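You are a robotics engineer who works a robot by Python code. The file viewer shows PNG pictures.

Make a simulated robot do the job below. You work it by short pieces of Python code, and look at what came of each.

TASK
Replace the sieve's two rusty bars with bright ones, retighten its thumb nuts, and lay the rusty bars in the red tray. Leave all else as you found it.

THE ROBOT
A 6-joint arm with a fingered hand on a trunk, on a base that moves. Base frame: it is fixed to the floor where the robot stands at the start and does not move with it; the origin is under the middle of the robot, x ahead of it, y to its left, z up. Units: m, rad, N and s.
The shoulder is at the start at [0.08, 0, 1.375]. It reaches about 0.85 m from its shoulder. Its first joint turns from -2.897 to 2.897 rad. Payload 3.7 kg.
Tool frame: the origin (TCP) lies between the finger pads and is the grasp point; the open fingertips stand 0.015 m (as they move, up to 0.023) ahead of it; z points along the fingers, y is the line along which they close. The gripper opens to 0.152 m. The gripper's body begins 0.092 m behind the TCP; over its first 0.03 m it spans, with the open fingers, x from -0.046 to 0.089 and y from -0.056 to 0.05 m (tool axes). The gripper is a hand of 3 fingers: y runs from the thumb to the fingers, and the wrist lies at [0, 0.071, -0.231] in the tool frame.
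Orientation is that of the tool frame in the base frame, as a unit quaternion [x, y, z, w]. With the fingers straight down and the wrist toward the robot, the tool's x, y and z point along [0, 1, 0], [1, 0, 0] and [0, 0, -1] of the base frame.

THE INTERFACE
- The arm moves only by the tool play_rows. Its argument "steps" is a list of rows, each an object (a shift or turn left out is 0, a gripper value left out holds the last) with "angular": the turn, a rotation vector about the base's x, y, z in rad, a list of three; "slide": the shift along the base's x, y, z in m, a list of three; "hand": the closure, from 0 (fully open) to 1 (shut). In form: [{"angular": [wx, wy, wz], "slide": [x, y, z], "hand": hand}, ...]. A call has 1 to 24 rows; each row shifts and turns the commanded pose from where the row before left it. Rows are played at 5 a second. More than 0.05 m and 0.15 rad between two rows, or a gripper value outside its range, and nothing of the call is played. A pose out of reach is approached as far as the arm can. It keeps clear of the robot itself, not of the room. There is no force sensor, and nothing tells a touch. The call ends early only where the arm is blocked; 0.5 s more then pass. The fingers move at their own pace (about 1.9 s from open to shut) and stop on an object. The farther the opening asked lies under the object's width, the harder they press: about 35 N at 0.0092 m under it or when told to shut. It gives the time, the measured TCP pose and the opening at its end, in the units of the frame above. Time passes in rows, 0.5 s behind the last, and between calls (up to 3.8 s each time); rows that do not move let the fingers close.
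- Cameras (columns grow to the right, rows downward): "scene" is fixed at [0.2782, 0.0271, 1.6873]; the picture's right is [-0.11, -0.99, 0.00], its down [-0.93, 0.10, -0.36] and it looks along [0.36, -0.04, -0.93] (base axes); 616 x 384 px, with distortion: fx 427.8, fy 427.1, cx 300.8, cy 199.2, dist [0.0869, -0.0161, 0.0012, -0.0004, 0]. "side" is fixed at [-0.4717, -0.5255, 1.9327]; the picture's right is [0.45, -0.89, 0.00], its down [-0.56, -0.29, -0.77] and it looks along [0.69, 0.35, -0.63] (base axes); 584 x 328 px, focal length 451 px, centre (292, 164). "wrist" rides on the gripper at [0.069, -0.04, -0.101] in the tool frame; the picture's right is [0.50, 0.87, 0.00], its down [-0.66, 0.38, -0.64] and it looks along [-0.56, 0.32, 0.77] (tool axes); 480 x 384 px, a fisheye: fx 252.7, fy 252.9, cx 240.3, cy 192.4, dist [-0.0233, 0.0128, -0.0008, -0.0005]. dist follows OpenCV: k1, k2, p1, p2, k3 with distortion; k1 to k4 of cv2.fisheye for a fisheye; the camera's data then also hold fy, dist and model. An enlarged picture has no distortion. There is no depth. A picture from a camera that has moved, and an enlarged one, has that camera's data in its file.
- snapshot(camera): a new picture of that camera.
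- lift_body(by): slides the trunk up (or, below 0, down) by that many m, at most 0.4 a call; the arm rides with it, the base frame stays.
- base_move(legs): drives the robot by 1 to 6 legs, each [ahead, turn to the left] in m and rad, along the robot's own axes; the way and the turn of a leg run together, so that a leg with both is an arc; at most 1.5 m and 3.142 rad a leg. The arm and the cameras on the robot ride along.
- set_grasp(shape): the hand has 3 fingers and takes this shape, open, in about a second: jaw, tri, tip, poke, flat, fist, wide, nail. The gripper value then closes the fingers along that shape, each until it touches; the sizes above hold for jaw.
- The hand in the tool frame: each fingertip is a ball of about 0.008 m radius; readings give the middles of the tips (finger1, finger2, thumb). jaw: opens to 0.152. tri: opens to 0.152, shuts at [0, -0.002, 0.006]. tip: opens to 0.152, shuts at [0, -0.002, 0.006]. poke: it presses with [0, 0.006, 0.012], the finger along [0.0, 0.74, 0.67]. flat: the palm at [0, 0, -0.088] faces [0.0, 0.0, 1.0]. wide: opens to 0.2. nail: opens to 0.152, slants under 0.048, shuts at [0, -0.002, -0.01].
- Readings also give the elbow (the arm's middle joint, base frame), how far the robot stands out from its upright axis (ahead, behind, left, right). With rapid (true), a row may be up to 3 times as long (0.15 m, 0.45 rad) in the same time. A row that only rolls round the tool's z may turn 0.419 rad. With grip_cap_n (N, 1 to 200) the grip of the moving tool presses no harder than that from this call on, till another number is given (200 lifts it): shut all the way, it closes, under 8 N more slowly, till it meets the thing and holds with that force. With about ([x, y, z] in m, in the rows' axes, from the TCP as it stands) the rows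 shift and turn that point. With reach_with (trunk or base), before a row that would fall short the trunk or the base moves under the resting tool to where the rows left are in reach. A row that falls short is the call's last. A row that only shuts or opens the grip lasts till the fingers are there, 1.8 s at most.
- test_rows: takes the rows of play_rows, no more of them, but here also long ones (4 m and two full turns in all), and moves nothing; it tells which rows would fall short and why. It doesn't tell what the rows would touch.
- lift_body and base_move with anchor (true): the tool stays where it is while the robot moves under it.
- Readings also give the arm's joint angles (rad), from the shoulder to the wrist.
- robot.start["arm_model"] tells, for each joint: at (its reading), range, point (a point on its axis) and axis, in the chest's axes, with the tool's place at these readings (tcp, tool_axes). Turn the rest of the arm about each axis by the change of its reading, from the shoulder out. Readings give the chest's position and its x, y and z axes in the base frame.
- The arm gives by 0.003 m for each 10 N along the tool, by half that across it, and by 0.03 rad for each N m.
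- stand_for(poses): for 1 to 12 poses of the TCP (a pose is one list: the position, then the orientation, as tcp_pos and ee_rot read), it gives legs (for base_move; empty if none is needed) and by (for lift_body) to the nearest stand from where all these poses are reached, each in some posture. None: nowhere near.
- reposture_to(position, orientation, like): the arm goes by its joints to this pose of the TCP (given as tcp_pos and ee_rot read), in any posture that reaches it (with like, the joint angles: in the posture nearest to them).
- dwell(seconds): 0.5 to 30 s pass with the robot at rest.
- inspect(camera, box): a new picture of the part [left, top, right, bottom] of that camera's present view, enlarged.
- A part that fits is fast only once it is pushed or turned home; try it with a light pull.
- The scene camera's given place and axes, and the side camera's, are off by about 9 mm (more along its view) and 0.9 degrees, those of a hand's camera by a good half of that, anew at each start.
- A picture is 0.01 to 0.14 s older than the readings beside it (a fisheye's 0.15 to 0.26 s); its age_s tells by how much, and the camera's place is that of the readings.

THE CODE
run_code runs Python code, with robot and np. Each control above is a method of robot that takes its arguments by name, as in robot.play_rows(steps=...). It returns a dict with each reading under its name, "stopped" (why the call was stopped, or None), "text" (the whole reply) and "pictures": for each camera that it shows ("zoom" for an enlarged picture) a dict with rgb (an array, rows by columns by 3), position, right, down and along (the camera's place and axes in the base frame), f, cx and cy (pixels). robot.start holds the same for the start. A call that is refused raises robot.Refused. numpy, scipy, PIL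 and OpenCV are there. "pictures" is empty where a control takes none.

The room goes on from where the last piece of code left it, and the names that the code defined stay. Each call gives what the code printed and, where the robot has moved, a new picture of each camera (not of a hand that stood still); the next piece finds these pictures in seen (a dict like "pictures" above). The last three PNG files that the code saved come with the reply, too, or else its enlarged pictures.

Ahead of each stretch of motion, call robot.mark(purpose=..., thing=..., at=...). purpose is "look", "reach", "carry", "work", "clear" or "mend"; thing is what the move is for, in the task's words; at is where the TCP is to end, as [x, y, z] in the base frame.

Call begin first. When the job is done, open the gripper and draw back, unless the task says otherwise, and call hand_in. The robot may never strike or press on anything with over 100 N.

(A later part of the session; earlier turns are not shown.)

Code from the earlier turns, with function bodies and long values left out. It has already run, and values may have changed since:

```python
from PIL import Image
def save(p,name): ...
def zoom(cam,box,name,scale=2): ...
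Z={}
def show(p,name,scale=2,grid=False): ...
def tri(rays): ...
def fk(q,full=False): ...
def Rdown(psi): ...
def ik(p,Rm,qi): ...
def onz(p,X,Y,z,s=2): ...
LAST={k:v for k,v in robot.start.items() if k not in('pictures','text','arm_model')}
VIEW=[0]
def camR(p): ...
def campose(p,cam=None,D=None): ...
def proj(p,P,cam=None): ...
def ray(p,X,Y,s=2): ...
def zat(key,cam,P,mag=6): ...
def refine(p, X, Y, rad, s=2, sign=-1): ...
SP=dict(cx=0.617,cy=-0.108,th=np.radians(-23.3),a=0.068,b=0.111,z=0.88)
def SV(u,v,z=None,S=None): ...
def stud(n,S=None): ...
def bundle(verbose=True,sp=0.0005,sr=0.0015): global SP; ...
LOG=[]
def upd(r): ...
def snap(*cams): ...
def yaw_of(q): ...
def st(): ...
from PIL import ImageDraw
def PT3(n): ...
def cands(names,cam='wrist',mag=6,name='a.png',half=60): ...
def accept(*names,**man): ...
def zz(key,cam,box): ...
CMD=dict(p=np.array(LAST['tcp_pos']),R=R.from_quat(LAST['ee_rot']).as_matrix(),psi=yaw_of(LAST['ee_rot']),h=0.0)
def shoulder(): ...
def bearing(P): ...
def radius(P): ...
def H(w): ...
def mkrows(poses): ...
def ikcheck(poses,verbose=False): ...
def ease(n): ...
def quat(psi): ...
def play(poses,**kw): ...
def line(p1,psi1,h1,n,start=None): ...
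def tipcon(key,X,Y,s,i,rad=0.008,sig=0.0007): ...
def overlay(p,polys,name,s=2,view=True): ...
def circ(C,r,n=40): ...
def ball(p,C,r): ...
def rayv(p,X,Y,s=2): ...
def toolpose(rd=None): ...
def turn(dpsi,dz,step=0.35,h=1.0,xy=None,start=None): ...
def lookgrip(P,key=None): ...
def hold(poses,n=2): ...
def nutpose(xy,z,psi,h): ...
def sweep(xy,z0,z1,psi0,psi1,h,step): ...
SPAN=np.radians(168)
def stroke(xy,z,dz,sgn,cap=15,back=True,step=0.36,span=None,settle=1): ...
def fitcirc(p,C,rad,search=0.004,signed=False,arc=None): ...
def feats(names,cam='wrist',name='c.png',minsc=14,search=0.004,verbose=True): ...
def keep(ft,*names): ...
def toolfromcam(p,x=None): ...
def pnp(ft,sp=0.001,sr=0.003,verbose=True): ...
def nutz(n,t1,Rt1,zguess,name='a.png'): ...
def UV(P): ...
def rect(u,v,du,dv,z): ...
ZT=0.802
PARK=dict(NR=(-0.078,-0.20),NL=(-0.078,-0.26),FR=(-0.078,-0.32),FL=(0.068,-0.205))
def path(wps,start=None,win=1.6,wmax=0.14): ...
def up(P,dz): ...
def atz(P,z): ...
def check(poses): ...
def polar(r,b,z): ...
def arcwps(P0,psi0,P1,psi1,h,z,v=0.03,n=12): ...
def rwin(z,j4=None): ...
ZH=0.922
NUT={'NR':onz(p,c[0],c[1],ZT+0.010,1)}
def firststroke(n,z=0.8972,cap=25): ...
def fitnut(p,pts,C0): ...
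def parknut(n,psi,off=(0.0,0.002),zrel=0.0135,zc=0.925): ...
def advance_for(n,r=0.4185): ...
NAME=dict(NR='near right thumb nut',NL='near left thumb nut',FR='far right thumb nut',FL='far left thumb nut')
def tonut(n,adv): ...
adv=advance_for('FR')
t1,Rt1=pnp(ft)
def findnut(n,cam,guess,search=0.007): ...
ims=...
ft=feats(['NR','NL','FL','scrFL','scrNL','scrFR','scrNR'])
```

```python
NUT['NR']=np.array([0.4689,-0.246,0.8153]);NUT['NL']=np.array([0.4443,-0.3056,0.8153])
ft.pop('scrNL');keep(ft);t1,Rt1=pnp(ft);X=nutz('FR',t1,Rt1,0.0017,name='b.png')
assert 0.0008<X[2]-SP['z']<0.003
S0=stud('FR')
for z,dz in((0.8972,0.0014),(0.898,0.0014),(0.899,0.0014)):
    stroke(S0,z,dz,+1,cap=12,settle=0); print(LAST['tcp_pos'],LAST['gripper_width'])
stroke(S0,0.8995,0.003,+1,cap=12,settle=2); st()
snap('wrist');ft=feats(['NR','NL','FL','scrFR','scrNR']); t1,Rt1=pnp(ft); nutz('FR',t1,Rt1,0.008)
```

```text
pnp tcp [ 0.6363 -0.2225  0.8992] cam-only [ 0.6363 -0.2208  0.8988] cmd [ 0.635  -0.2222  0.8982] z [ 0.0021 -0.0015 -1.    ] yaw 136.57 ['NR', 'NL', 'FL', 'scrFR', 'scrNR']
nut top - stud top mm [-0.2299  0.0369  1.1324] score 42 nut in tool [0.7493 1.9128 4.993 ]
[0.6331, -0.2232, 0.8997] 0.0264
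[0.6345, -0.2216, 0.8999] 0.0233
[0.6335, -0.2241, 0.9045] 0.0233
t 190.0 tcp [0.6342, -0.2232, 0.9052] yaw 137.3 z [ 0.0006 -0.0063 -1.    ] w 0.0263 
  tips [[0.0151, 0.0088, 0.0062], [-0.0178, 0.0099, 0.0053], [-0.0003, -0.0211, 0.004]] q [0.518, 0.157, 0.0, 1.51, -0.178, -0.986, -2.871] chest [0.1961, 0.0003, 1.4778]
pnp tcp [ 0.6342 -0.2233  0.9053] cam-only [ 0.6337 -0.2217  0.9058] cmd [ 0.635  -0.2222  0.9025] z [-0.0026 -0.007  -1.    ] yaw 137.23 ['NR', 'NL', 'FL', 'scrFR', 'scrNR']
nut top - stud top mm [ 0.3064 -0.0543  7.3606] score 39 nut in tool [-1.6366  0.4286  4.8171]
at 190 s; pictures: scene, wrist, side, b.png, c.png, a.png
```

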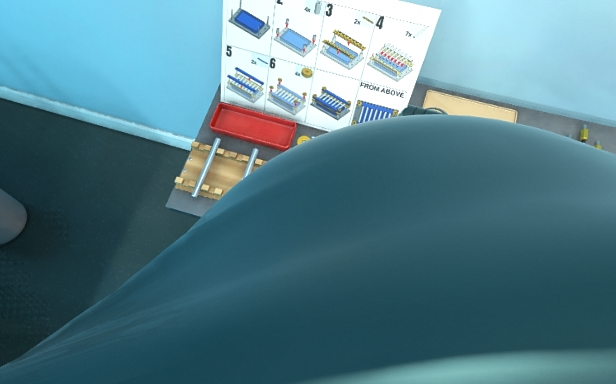

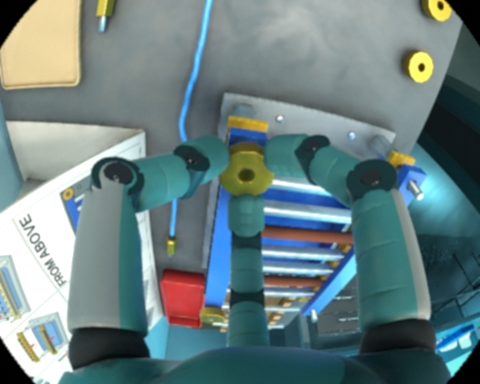

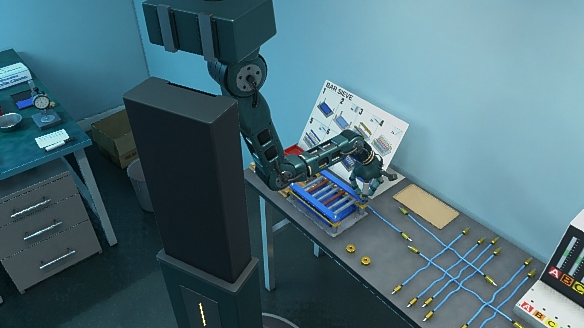

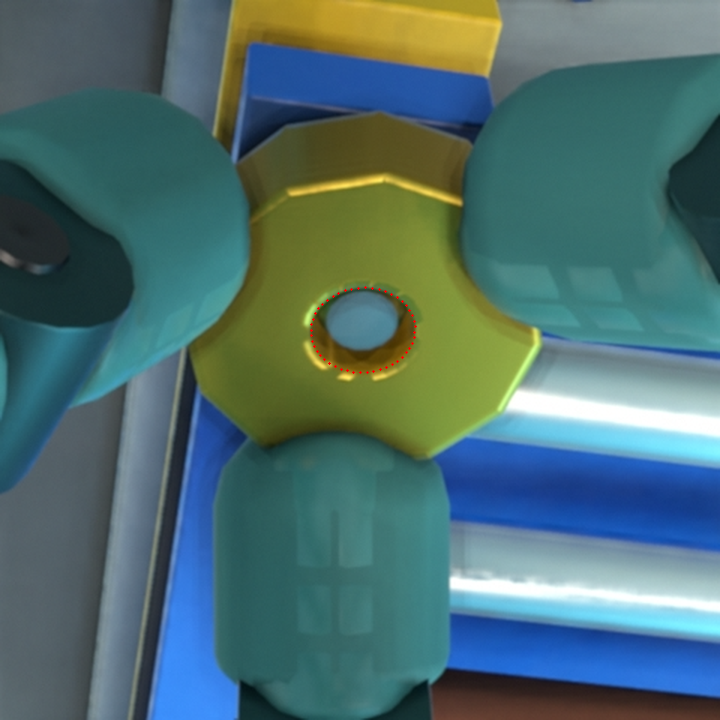

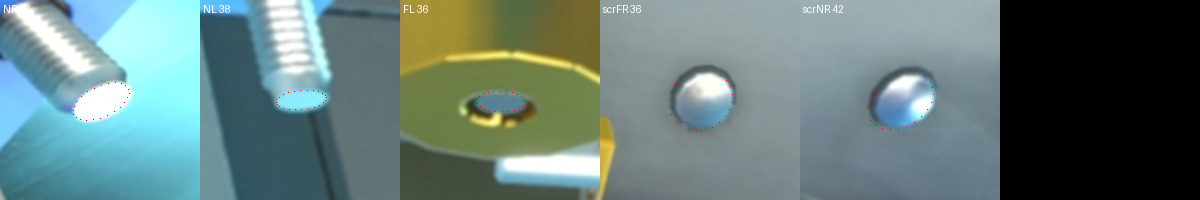

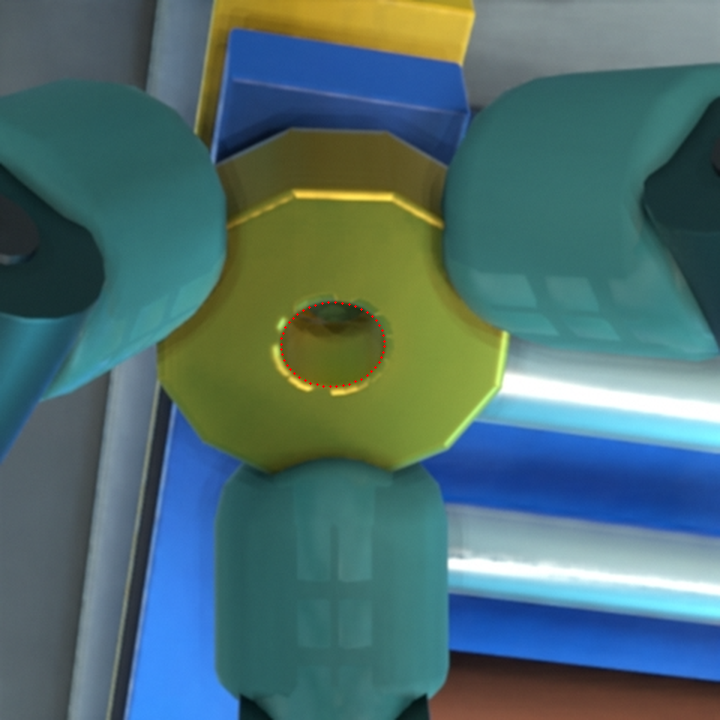

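```python
for rd in LOG[-16:]:
    print(rd['time'],rd['tcp_pos'],round(np.degrees(yaw_of(rd['ee_rot'])),1),rd['chest position'],rd['chest axes'][0],rd['chest axes'][1][2],rd['robot x, y, heading'],rd['joint angles'],rd['trunk travel left (down, up)'], fk(np.array(rd['joint angles']))[0])
```

```text
128.8 [0.5967, 0.0282, 0.9113] 172.5 [0.1, 0.0011, 1.4763] [1.0, -0.0012, -0.0001] 0.0 [0.0997, 0.0009, -0.001] [-0.11, 0.152, 0.0, 1.538, -0.182, -1.012, -2.859] [-0.837, 0.003] [ 0.4986  0.029  -0.5661]
133.3 [0.4428, -0.3088, 0.8163] 82.7 [0.0997, 0.0015, 1.4763] [1.0, -0.0011, 0.0002] -0.0003 [0.0997, 0.0009, -0.001] [0.714, 0.258, 0.0, 1.019, -0.71, -0.972, -1.836] [-0.837, 0.003] [ 0.3438 -0.308  -0.6605]
134.8 [0.4428, -0.3073, 0.8157] 82.7 [0.1, 0.0009, 1.4763] [1.0, -0.0013, 0.0] 0.0001 [0.0997, 0.0009, -0.001] [0.714, 0.26, 0.0, 1.012, -0.712, -0.97, -1.834] [-0.837, 0.003] [ 0.3434 -0.3079 -0.6615]
140.1 [0.5357, -0.222, 0.9228] 160.0 [0.0999, 0.0009, 1.4763] [1.0, -0.0013, 0.0001] 0.0001 [0.0997, 0.0009, -0.001] [0.595, 0.154, 0.0, 1.585, 0.182, -1.063, 2.859] [-0.837, 0.003] [ 0.4369 -0.221  -0.5532]
141.8 [0.6321, -0.2213, 0.9243] 160.4 [0.1938, -0.0002, 1.4769] [1.0, -0.001, 0.0009] 0.0001 [0.1978, -0.0036, -0.006] [0.597, 0.154, 0.0, 1.587, 0.185, -1.063, 2.854] [-0.837, 0.003] [ 0.4371 -0.2218 -0.5525]
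142.4 [0.633, -0.2208, 0.9243] 160.4 [0.1973, -0.0001, 1.4766] [1.0, -0.0009, -0.0009] 0.0001 [0.1977, -0.0036, -0.006] [0.597, 0.152, 0.0, 1.587, 0.185, -1.063, 2.854] [-0.837, 0.003] [ 0.4361 -0.2212 -0.5533]
144.9 [0.6351, -0.2215, 0.8969] 160.9 [0.197, 0.0, 1.4766] [1.0, -0.0008, -0.0007] 0.0 [0.1977, -0.0036, -0.004] [0.595, 0.159, 0.0, 1.48, 0.204, -0.967, 2.82] [-0.837, 0.003] [ 0.4384 -0.2209 -0.5791]
150.0 [0.6355, -0.2229, 0.9] 136.7 [0.1974, -0.0005, 1.4766] [1.0, -0.0008, -0.001] 0.0004 [0.1977, -0.0036, -0.004] [0.513, 0.157, 0.0, 1.489, -0.188, -0.967, -2.847] [-0.837, 0.003] [ 0.4384 -0.2215 -0.5772]
155.9 [0.6323, -0.221, 0.8991] 160.6 [0.197, -0.001, 1.4773] [1.0, -0.001, -0.0001] 0.0002 [0.1977, -0.0036, -0.006] [0.597, 0.154, 0.0, 1.489, 0.199, -0.969, 2.824] [-0.837, 0.003] [ 0.4365 -0.2215 -0.5784]
160.0 [0.6331, -0.2232, 0.8997] 137.0 [0.1965, -0.0003, 1.4777] [1.0, -0.0008, -0.0003] -0.0003 [0.1977, -0.0036, -0.004] [0.515, 0.159, 0.0, 1.489, -0.187, -0.97, -2.861] [-0.837, 0.003] [ 0.4376 -0.2233 -0.5766]
165.7 [0.6339, -0.223, 0.8981] 160.8 [0.1964, -0.0008, 1.4777] [1.0, -0.0009, -0.0002] 0.0001 [0.1977, -0.0036, -0.006] [0.595, 0.157, 0.0, 1.487, 0.201, -0.972, 2.824] [-0.837, 0.003] [ 0.4376 -0.2207 -0.578 ]
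169.8 [0.6345, -0.2216, 0.8999] 137.0 [0.1971, 0.0001, 1.4771] [1.0, -0.0007, -0.0009] -0.0005 [0.1977, -0.0036, -0.004] [0.513, 0.159, 0.0, 1.491, -0.188, -0.976, -2.857] [-0.837, 0.003] [ 0.4373 -0.2221 -0.5763]
175.5 [0.6329, -0.2236, 0.9012] 160.8 [0.1966, 0.0002, 1.4775] [1.0, -0.001, -0.0002] 0.0003 [0.1977, -0.0036, -0.006] [0.6, 0.155, 0.0, 1.499, 0.204, -0.981, 2.82] [-0.837, 0.003] [ 0.4366 -0.222  -0.5754]
179.6 [0.6335, -0.2241, 0.9045] 137.0 [0.1962, 0.0004, 1.4775] [1.0, -0.0009, 0.0001] 0.0001 [0.1977, -0.0036, -0.006] [0.518, 0.157, 0.0, 1.503, -0.18, -0.981, -2.862] [-0.837, 0.003] [ 0.4374 -0.2229 -0.5736]
185.5 [0.6318, -0.2218, 0.9014] 161.0 [0.1963, 0.0003, 1.4775] [1.0, -0.001, 0.0] 0.0002 [0.1977, -0.0036, -0.006] [0.602, 0.157, 0.0, 1.497, 0.209, -0.984, 2.815] [-0.837, 0.003] [ 0.4367 -0.2222 -0.5754]
190.0 [0.6342, -0.2232, 0.9052] 137.3 [0.1961, 0.0003, 1.4778] [1.0, -0.0008, -0.0001] -0.0007 [0.1977, -0.0036, -0.004] [0.518, 0.157, 0.0, 1.51, -0.178, -0.986, -2.871] [-0.837, 0.003] [ 0.4375 -0.2235 -0.5717]
at 190 s; pictures: none, as the robot has not moved
```

```python
CMD['p']=CMD['p']+[-0.0005,-0.0005,0.002]
ps=CMD['psi']
robot.mark(purpose='mend',thing='far right thumb nut (grip it lower)',at=[float(x) for x in atz(CMD['p'],0.8995)])
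poses=[nutpose(S0,0.9035,ps,1.0),nutpose(S0,0.9035,ps,H(0.038)),nutpose(S0,0.8995,ps,H(0.038)),nutpose(S0,0.8995,ps,H(0.038)),nutpose(S0,0.8995,ps,1.0)]
play(poses,grip_cap_n=10); st()
robot.mark(purpose='carry',thing='thumb nut (set aside on the table)',at=[float(x) for x in SV(*PARK['FR'],ZT+0.014)])
play(hold([nutpose(S0,z,ps,1.0) for z in(0.902,0.905)],2)); st()
snap('wrist');ft=feats(['NR','NL','FL','scrFR','scrNR']); t1,Rt1=pnp(ft); nutz('FR',t1,Rt1,0.010)
```

```text
t 192.7 tcp [0.6342, -0.2227, 0.9] yaw 137.0 z [-0.0026  0.001  -1.    ] w 0.026 
  tips [[0.0169, 0.0108, 0.0057], [-0.0192, 0.0108, 0.005], [-0.0003, -0.0195, 0.0058]] q [0.517, 0.159, 0.0, 1.484, -0.182, -0.967, -2.859] chest [0.1973, -0.0003, 1.4768]
t 193.6 tcp [0.6333, -0.2234, 0.9041] yaw 137.0 z [-0.0026  0.001  -1.    ] w 0.0267 
  tips [[0.0169, 0.0108, 0.0057], [-0.0177, 0.011, 0.0045], [-0.0005, -0.019, 0.0043]] q [0.518, 0.155, 0.0, 1.511, -0.178, -0.99, -2.866] chest [0.1974, -0.0003, 1.4768]
pnp tcp [ 0.6336 -0.2232  0.9048] cam-only [ 0.6333 -0.2215  0.905 ] cmd [ 0.635  -0.2222  0.905 ] z [-0.0018 -0.0012 -1.    ] yaw 136.91 ['NR', 'NL', 'FL', 'scrFR', 'scrNR']
nut top - stud top mm [-0.7147  0.1261 10.7448] score 40 nut in tool [-1.3163  0.7843  0.9722]
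at 194 s; pictures: scene, wrist, side, c.png, a.png
```

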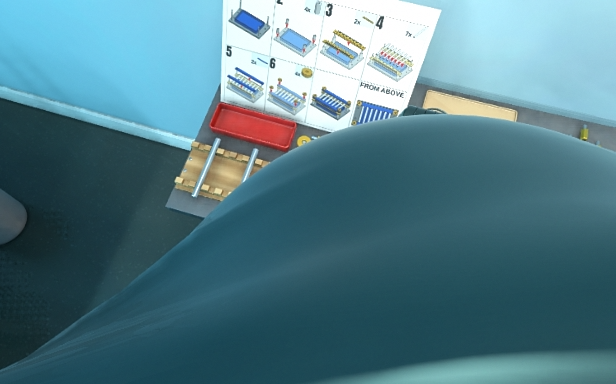

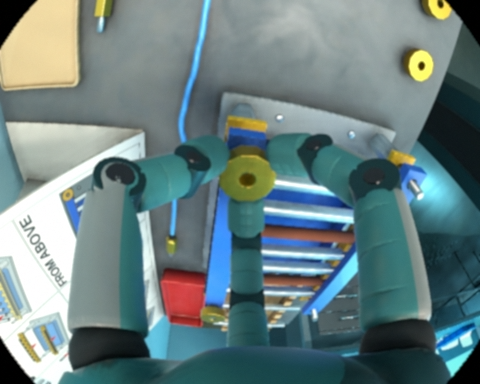

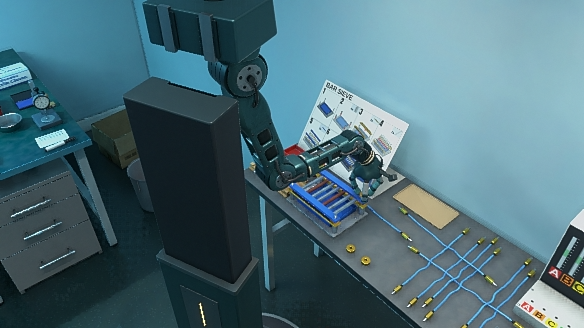

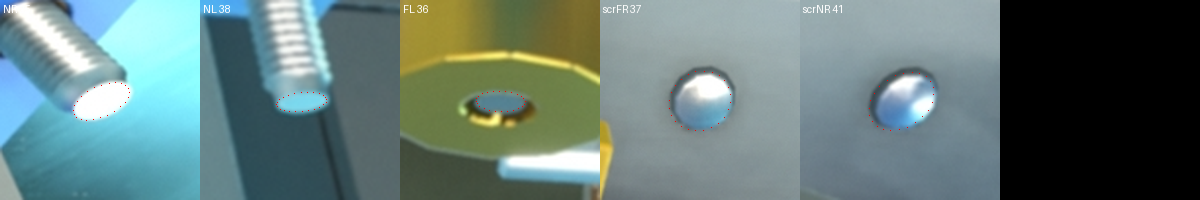

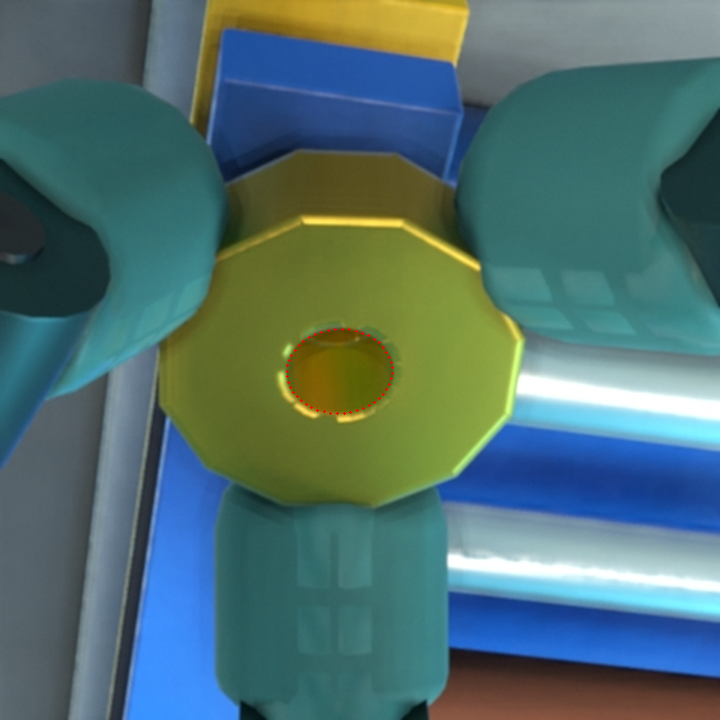

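```python
ZT=0.805
CMD['p']=CMD['p']+[-0.001,0,0]
def parknut(n,psi,off=(0.0,0.001),ztcp=0.8157,zc=0.925):
    Pk=SV(*PARK[n],ztcp)-Rdown(psi)[:,:2]@np.array(off)
    p0=CMD['p'].copy();ps0=CMD['psi']
    robot.mark(purpose='carry',thing='thumb nut (set aside on the table)',at=[float(x) for x in Pk])
    mid=atz(p0,zc)+(atz(Pk,zc)-atz(p0,zc))*0.88
    wps=[(atz(p0,zc),ps0,1,0.012),(mid,ps0+(psi-ps0)*0.9,1,0.045),(atz(Pk,0.895),psi,1,0.035),(up(Pk,0.012),psi,1,0.035),(Pk,psi,1,0.006)]
    poses=hold(path(wps),1);check(poses);print(len(poses));play(poses);st()
    robot.mark(purpose='clear',thing='thumb nut',at=[float(x) for x in up(Pk,0.05)])
    play([(up(Pk,0.0005),psi,H(0.040))]*2)
    snap('wrist');p=zz(f'wp{n}','wrist',[175,120,325,240]);show(p,'a.png',1.5)
    c,sc,E_,k=fitcirc(p,SV(*PARK[n],0.8153),0.0043,0.005);NUT[n]=onz(p,c[0],c[1],0.8153,1);print(n,NUT[n],SV(*PARK[n],0.8153),sc)
    return Pk
Pk=parknut('FR',np.radians(70))
adv=advance_for('FL');print(adv)
tonut('FL',adv)
ft=feats(['NL','NR','FL','FR','scrFL','scrNL','rack1','rack2']); t1,Rt1=pnp(ft);print(radius(stud('FL')))
```

```text
17
t 197.5 tcp [0.4192, -0.3625, 0.8151] yaw 70.9 z [-0.0043 -0.0013 -1.    ] w 0.0258 
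  tips [[0.0169, 0.0108, 0.0057], [-0.0179, 0.0107, 0.0065], [-0.0005, -0.019, 0.0043]] q [1.056, 0.178, 0.0, 1.133, -0.66, -0.92, -1.99] chest [0.1972, -0.0004, 1.4768]
FR [ 0.4195 -0.3622  0.8153] [ 0.4201 -0.3619  0.8153] 49.215824127197266
0.02279992629079136
22
t 205.8 tcp [0.7171, -0.0226, 0.9234] yaw -170.2 z [ 0.0015 -0.0013 -1.    ] w 0.0479 
  tips [[0.0268, 0.0157, 0.0059], [-0.0264, 0.0165, 0.0067], [0.0005, -0.0322, 0.0061]] q [0.101, 0.15, 0.0, 1.592, 0.199, -1.068, 2.834] chest [0.2185, -0.0013, 1.4761]
pnp tcp [ 0.7166 -0.0237  0.9246] cam-only [ 0.7174 -0.0239  0.9241] cmd [ 0.7179 -0.0223  0.922 ] z [ 0.0032  0.0009 -1.    ] yaw -170.13 ['NL', 'FL', 'scrFL', 'scrNL', 'rack1', 'rack2']
0.4199471614438227
at 206 s; pictures: scene, wrist, side, a.png, c.png
```

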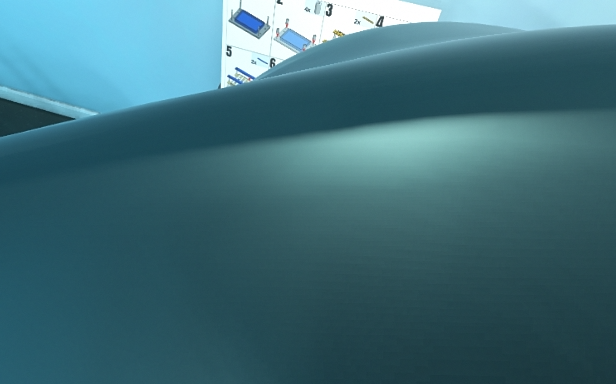

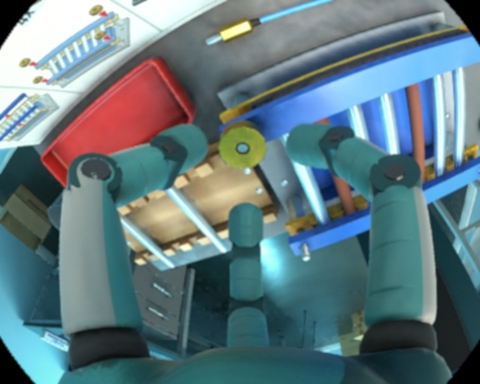

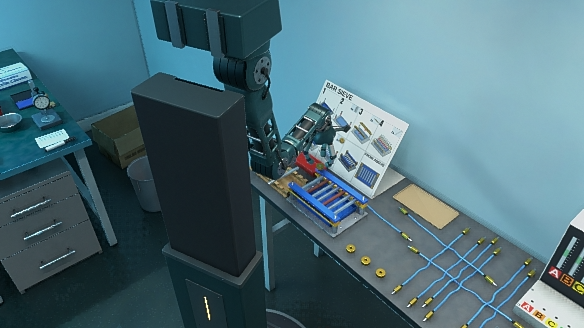

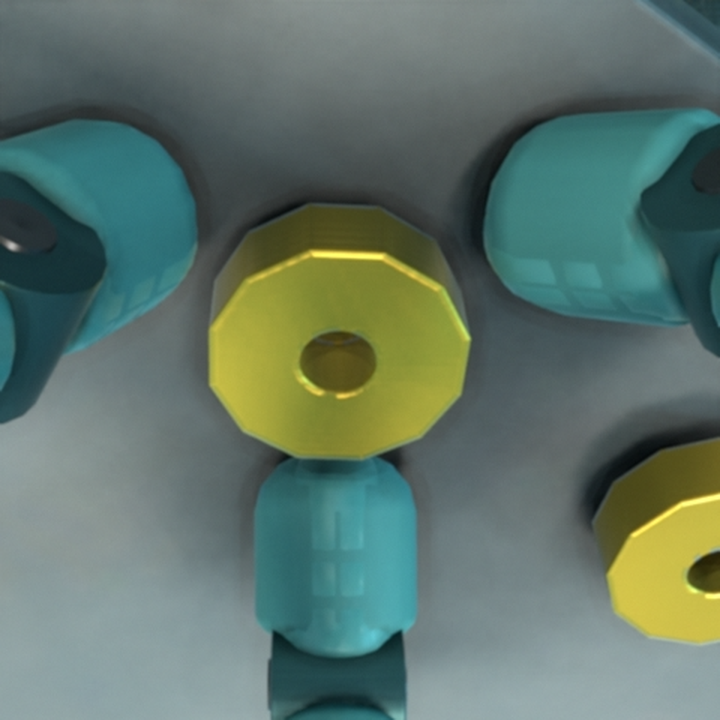

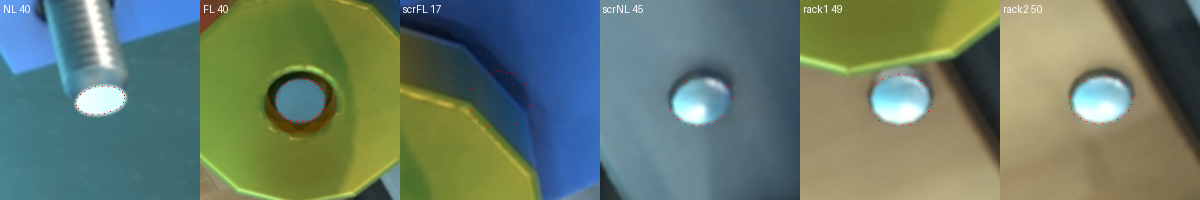

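```python
ft={k:ft[k] for k in('NL','FL','scrNL','rack2')};keep(ft);t1,Rt1=pnp(ft)
CMD['p']=t1.copy()
def fkw():
    P,Rm=fk(np.array(LAST['joint angles']));return P
FK0=t1-fkw();print(FK0)
def zsync(gain=0.7):
    e=(fkw()+FK0-CMD['p'])[2];CMD['p']=up(CMD['p'],gain*e);return round(e*1000,1)
firststroke('FL',z=0.8960);print(zsync())
snap('wrist');ft=feats(['NL','scrNL','scrFL','rack1','rack2','rack3','rack4']); t1,Rt1=pnp(ft); X=nutz('FL',t1,Rt1,0.0017,name='b.png')
```

```text
pnp tcp [ 0.7167 -0.0239  0.9249] cam-only [ 0.7174 -0.0239  0.9241] cmd [ 0.7179 -0.0223  0.922 ] z [ 0.0031 -0.0002 -1.    ] yaw -170.21 ['NL', 'FL', 'scrNL', 'rack2']
[ 0.2188 -0.0006  1.4774]
t 208.4 tcp [0.7183, -0.023, 0.896] yaw -170.2 z [ 0.0015 -0.0013 -1.    ] w 0.0226 
  tips [[0.0157, 0.0095, 0.0063], [-0.0185, 0.0106, 0.0058], [-0.0004, -0.0165, 0.0046]] q [0.098, 0.157, 0.0, 1.473, 0.211, -0.958, 2.81] chest [0.2182, -0.0018, 1.4761]
t 213.5 tcp [0.7182, -0.0242, 0.897] yaw 166.4 z [ 0.0021 -0.006  -1.    ] w 0.0232 
  tips [[0.0157, 0.0095, 0.0063], [-0.0185, 0.0106, 0.0058], [-0.0002, -0.0164, 0.0053]] q [0.014, 0.155, 0.0, 1.478, -0.185, -0.955, -2.866] chest [0.2181, -0.0008, 1.4769]
-0.9
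pnp tcp [ 0.7195 -0.0243  0.8963] cam-only [ 0.7184 -0.0231  0.8975] cmd [ 0.7184 -0.0225  0.8968] z [ 0.0024 -0.0087 -1.    ] yaw 166.35 ['rack1', 'rack2', 'rack3', 'rack4']
nut top - stud top mm [-0.2845 -0.1051  2.0837] score 46 nut in tool [-1.3297  2.2885  1.1334]
at 213 s; pictures: scene, wrist, side, c.png, b.png
```

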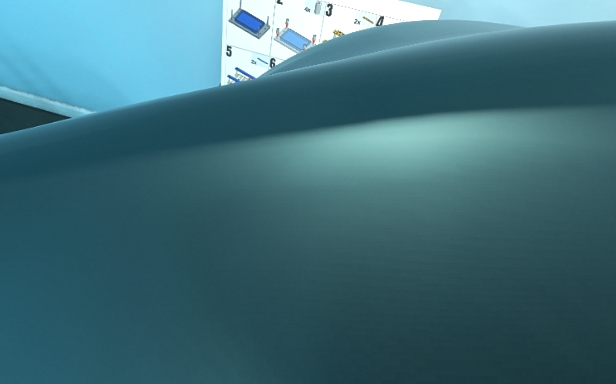

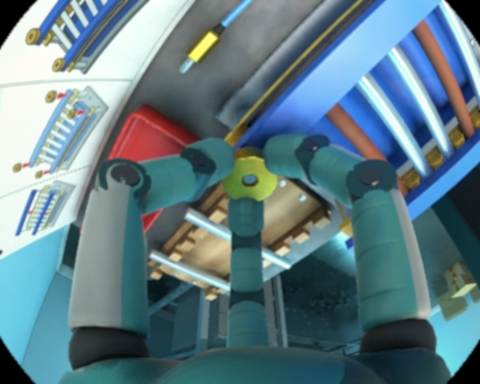

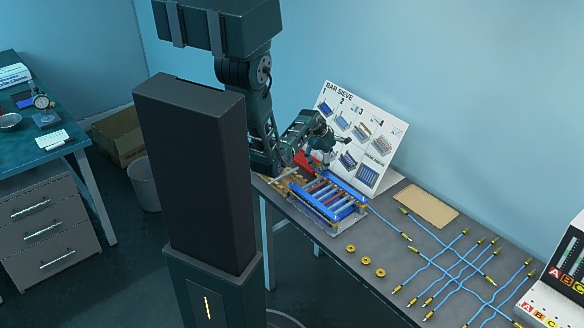

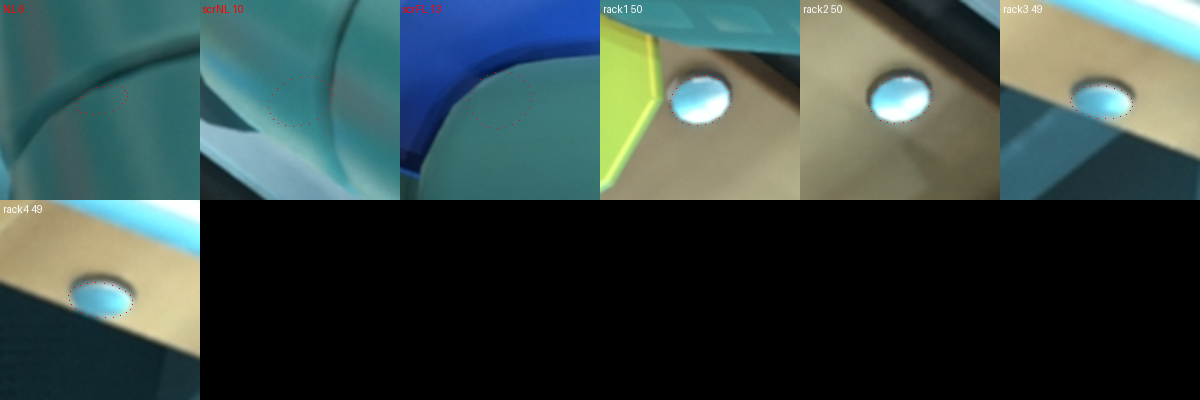

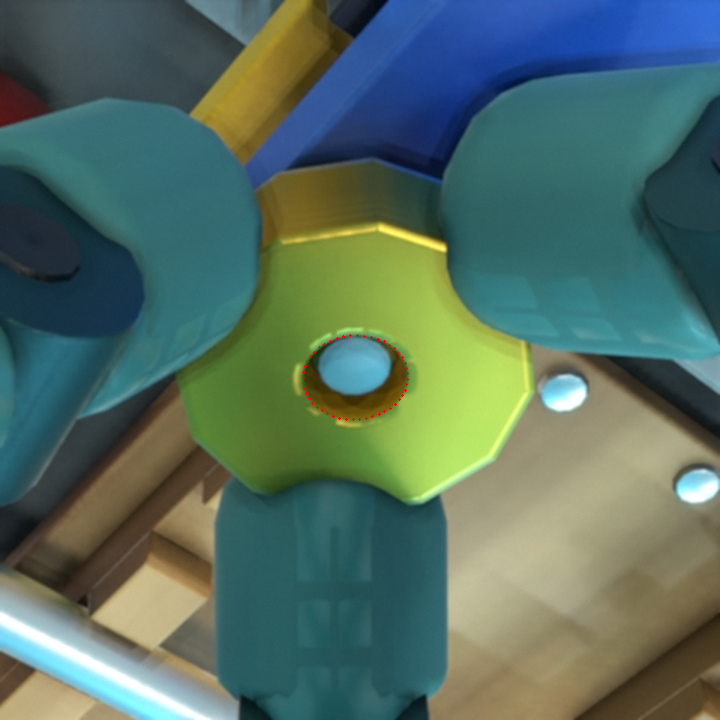

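```python
keep(ft,'rack1','rack2')
S0=stud('FL')
for z,dz in((0.8966,0.0013),(0.8975,0.0013),(0.8985,0.0013)):
    stroke(S0,z,dz,+1,cap=12,settle=0); print(LAST['tcp_pos'],LAST['gripper_width'],zsync())
stroke(S0,0.8992,0.003,+1,cap=12,settle=2); st()
snap('wrist');ft=feats(['NL','rack1','rack2','rack3','rack4']); t1,Rt1=pnp(ft); nutz('FL',t1,Rt1,0.008)
```

```text
[0.7191, -0.0226, 0.8986] 0.0243 1.1
[0.7193, -0.0234, 0.9] 0.023 0.9
[0.7193, -0.0226, 0.8991] 0.0233 -0.4
t 255.0 tcp [0.719, -0.023, 0.9028] yaw 166.0 z [ 0.0009 -0.0044 -1.    ] w 0.0257 
  tips [[0.0176, 0.0101, 0.0046], [-0.0182, 0.0108, 0.0062], [-0.0002, -0.0174, 0.0058]] q [0.01, 0.157, 0.0, 1.497, -0.185, -0.976, -2.861] chest [0.2168, -0.0013, 1.4761]
pnp tcp [ 0.7202 -0.0226  0.9017] cam-only [ 0.7191 -0.0216  0.9021] cmd [ 0.7184 -0.0225  0.9022] z [ 0.0027 -0.0049 -1.    ] yaw 166.04 ['rack1', 'rack2', 'rack3', 'rack4']
nut top - stud top mm [-0.0293 -0.0109  9.2753] score 48 nut in tool [ 0.281   2.2713 -0.6277]
at 255 s; pictures: scene, wrist, side, c.png, a.png
```

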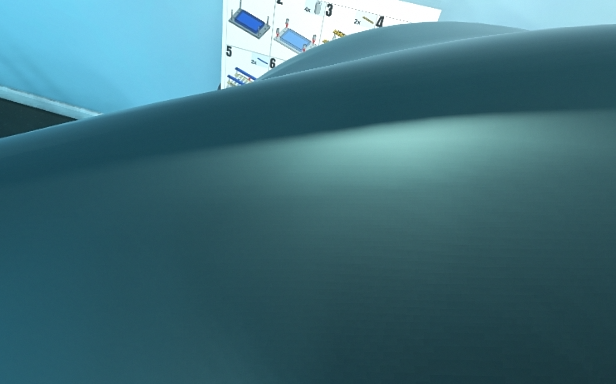

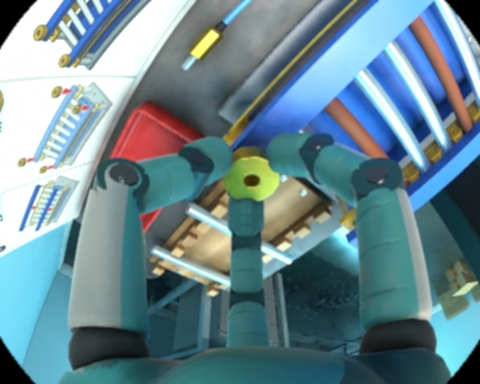

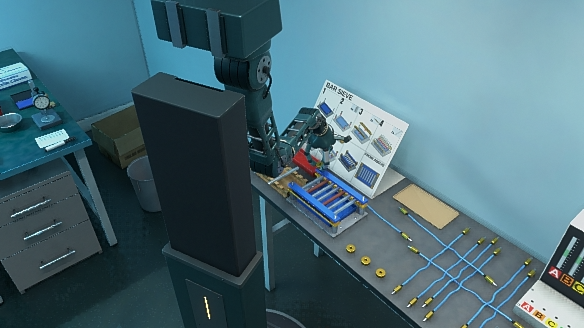

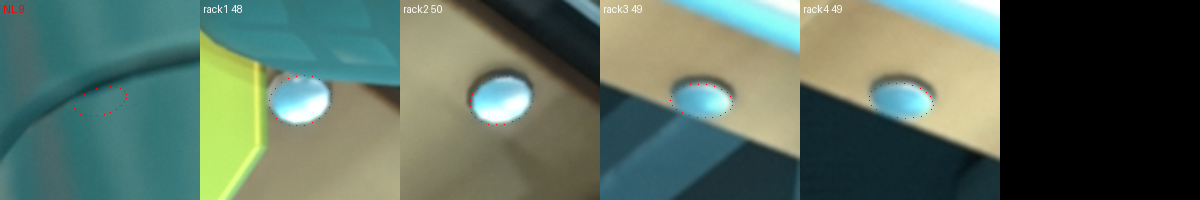

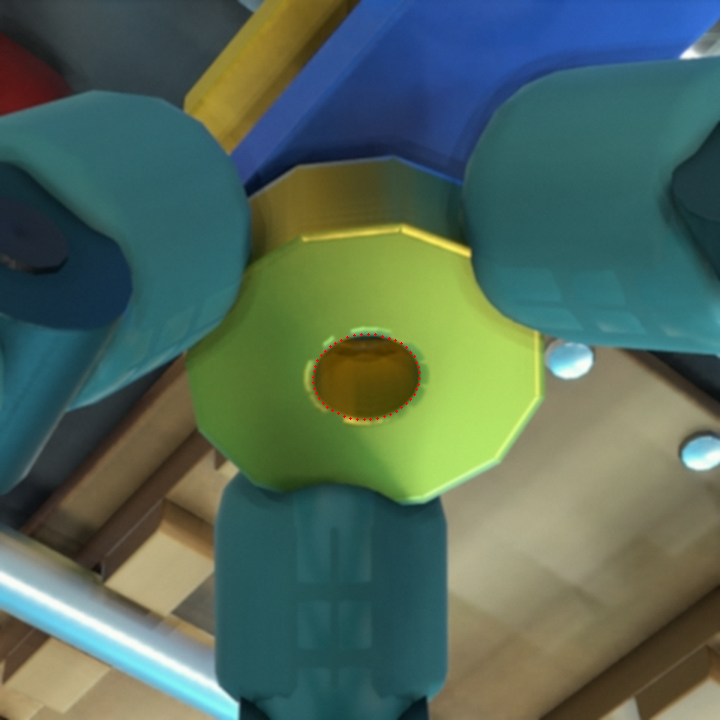

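```python
s=bundle(sp=0.001,sr=0.003,verbose=True)
def T2(*obs_):
    X,e=tri([rayv(Z[k],x,y,s) for k,x,y,s in obs_]);return UV(X),np.round(np.array(e)*1000,2)
# far strip, right end (corner nearest the side camera), top and bottom; comb corner
print('strip top corner NR inner',T2(('wB',624,197,2.5),('wg8',357,137,2),('wA',614,318,2.5)))
print('strip bot corner NR inner',T2(('wB',622,137,2.5),('wg8',358,68,2),('wA',612,288,2.5)))
print('comb top corner NR inner',T2(('wB',600,52,2.5),('wA',599,245,2.5)))
def box(u,v,du,dv,z0,z1):
    A=rect(u,v,du,dv,z0);B=rect(u,v,du,dv,z1);return [(A,'red'),(B,'red')]+[([a,b],'red') for a,b in zip(A,B)]
def cyl(p,A,B,r,col='lime'):
    o,Rc=campose(p);ax=(B-A)/np.linalg.norm(B-A);n=np.cross(ax,A-o);n/=np.linalg.norm(n)
    return [([A+n*r,B+n*r],col),([A-n*r,B-n*r],col)]
def model(p,zb=0.8695,rb=0.0055,pitch=0.0255):
    L=box(-SP['a'],0,0.009,0.117,0.875,0.883)+box(SP['a'],0,0.009,0.117,0.875,0.883)
    for i in range(-3,4): L+=cyl(p,SV(-0.06,i*pitch,zb),SV(0.06,i*pitch,zb),rb)
    return L
overlay(Z['scene0mid'],model(Z['scene0mid']),'a.png',2.4)
overlay(Z['sideaux'] if 'sideaux' in Z else Z['side0NR'],model(Z['side0NR']),'b.png',2.4)
```

```text
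scene [-0.001  -0.0062  0.0098  0.0007 -0.0034 -0.007 ]
side [-0.0046 -0.0034  0.0038  0.0093 -0.0058 -0.0001]
wrist [-0.0041  0.0034  0.0003  0.0031  0.0029  0.0033]
{'cx': 0.6155, 'cy': -0.0962, 'th': -0.3938, 'a': 0.066, 'b': 0.108, 'z': 0.8933} sd [0.0005 0.0004 0.002  0.0001 0.0002 0.0032] wrist sd [0.0006 0.0021 0.0024 0.0012 0.0018 0.0018]
rms 0.3800979012093962
strip top corner NR inner (array([-0.0544, -0.1205,  0.8819]), array([0.18, 0.13, 0.3 ]))
strip bot corner NR inner (array([-0.0543, -0.1207,  0.8727]), array([0.19, 0.09, 0.24]))
comb top corner NR inner (array([-0.0551, -0.1181,  0.8507]), array([0., 0.]))
at 255 s; pictures: a.png, b.png
```

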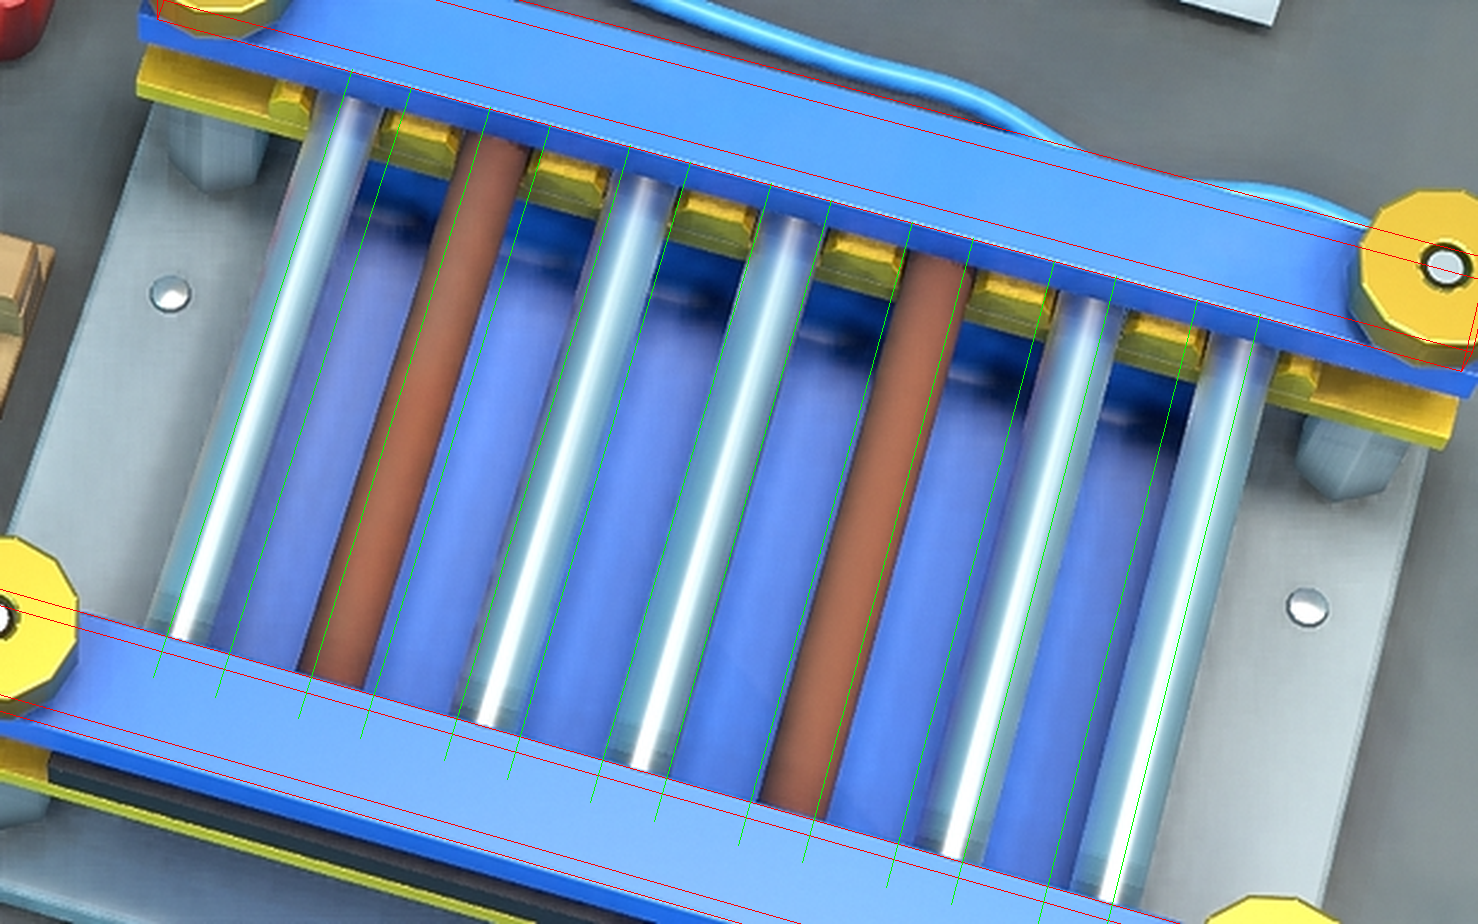

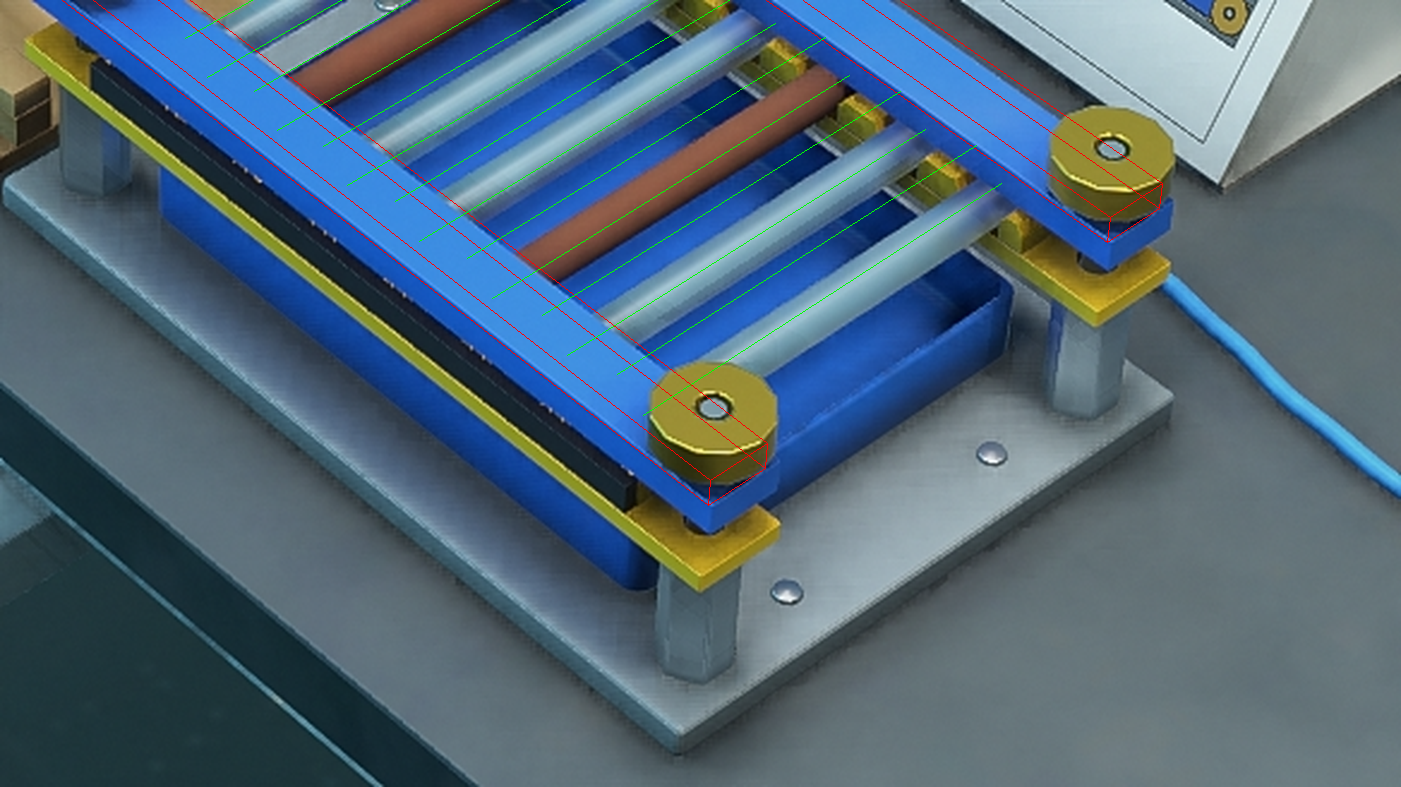

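```python
def model(p,zb=0.866,rb=0.006,pitch=0.026):
    L=box(-SP['a'],0,0.0115,0.120,0.872,0.882)+box(SP['a'],0,0.0115,0.120,0.872,0.882)
    for i in range(-3,4): L+=cyl(p,SV(-0.055,i*pitch,zb),SV(0.055,i*pitch,zb),rb)
    return L
overlay(Z['scene0mid'],model(Z['scene0mid']),'a.png',2.4)
overlay(Z['side0NR'],model(Z['side0NR']),'b.png',2.4)
```

```text
at 255 s; pictures: a.png, b.png
```

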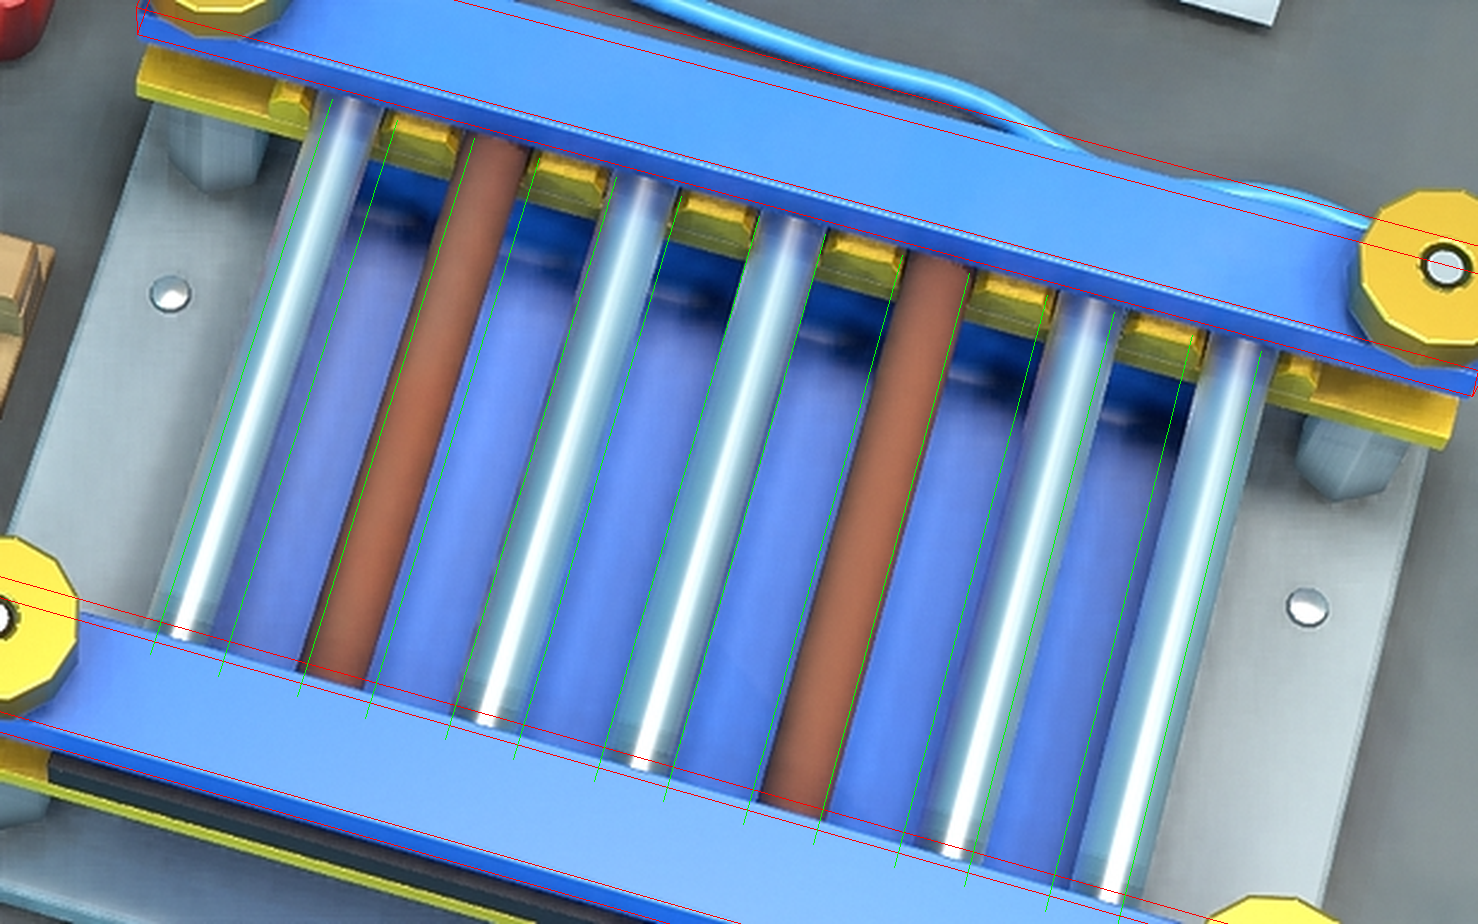

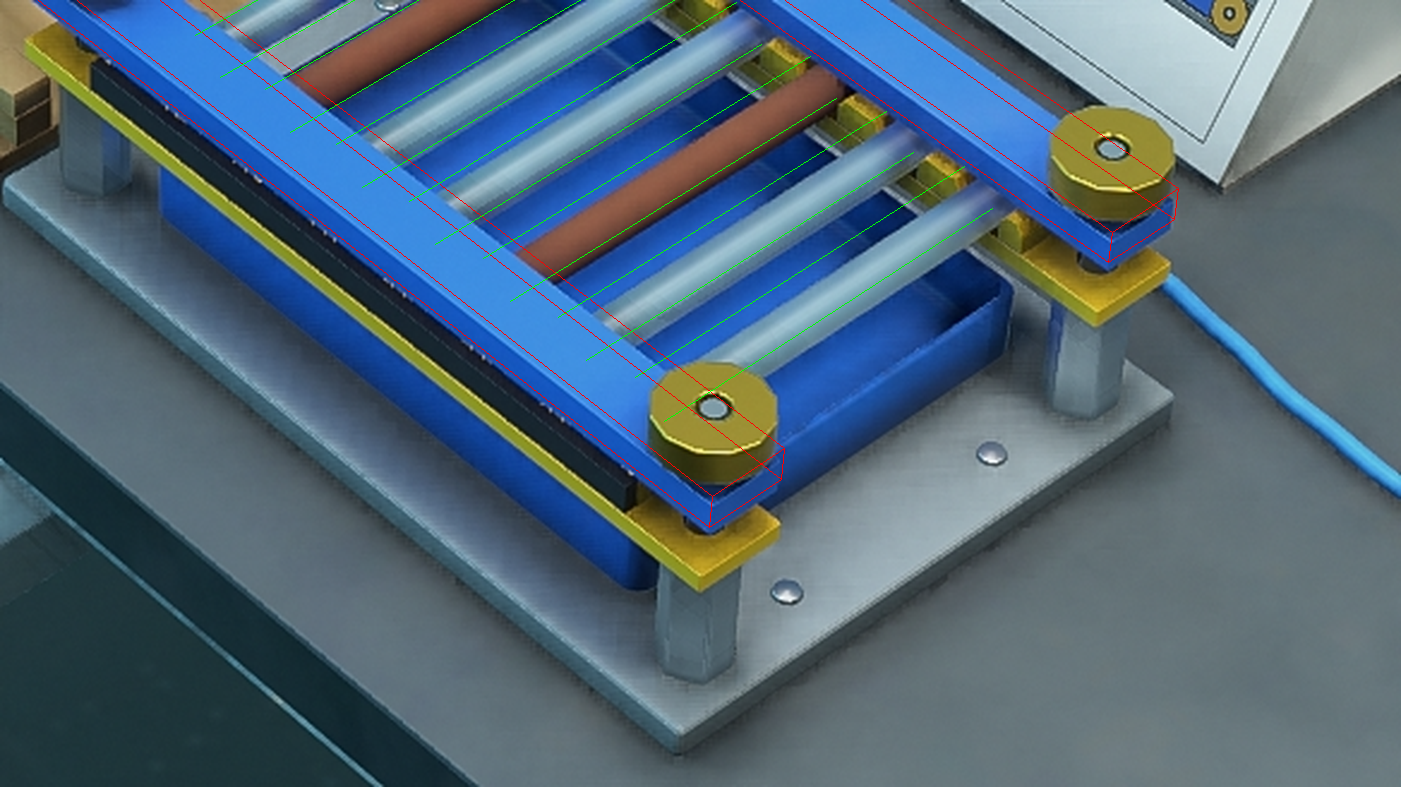

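```python
ZT=0.803; PARK['FL']=(0.074,-0.197)
PSI_S=SP['th']+np.radians(120)
Pk=parknut('FL',PSI_S,off=(0,0.002),ztcp=0.8155)
DS=0.0057
Gf=SV(SP['a']+DS,0,0.8835)
robot.mark(purpose='reach',thing='far clamp strip',at=[float(x) for x in Gf])
P=CMD['p'].copy()
poses=hold(path([(up(P,0.025),PSI_S,H(0.04),0.02),(atz(P,0.925),PSI_S,H(0.047),0.04),(atz(Gf,0.925)+(atz(P,0.925)-atz(Gf,0.925))*0.2,PSI_S,H(0.047),0.04),(atz(Gf,0.912),PSI_S,H(0.047),0.02)]),2)
check(poses);play(poses);st();snap('wrist')
ft=feats(['NL','NR','FL','FR','scrFL','scrNL','scrFR','scrNR','rack1','rack2']); t1,Rt1=pnp(ft)
```

```text
18
t 259.1 tcp [0.6074, -0.3079, 0.8179] yaw 98.4 z [-0.006  -0.0004 -1.    ] w 0.0256 
  tips [[0.0176, 0.0101, 0.0046], [-0.0184, 0.0109, 0.0046], [0.0002, -0.0188, 0.0053]] q [0.668, 0.34, 0.0, 0.892, -0.665, -0.805, -2.019] chest [0.2167, -0.0009, 1.4762]
FL [ 0.6094 -0.3036  0.8153] [ 0.6082 -0.3065  0.8153] 44.43742752075195
t 263.3 tcp [0.6838, -0.1241, 0.9109] yaw 98.3 z [-0.006  -0.0004 -1.    ] w 0.0457 
  tips [[0.0282, 0.0156, 0.0064], [-0.0279, 0.0167, 0.007], [-0.0003, -0.0321, 0.0057]] q [0.14, 0.241, 0.0, 1.415, -0.674, -1.459, -1.847] chest [0.2168, -0.001, 1.4761]
pnp tcp [ 0.6841 -0.1223  0.9109] cam-only [ 0.6843 -0.1226  0.9109] cmd [ 0.6817 -0.1237  0.912 ] z [-0.0043 -0.0015 -1.    ] yaw 98.05 ['NL', 'FL', 'scrFL', 'scrNL']
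at 263 s; pictures: scene, wrist, side, a.png, c.png
```

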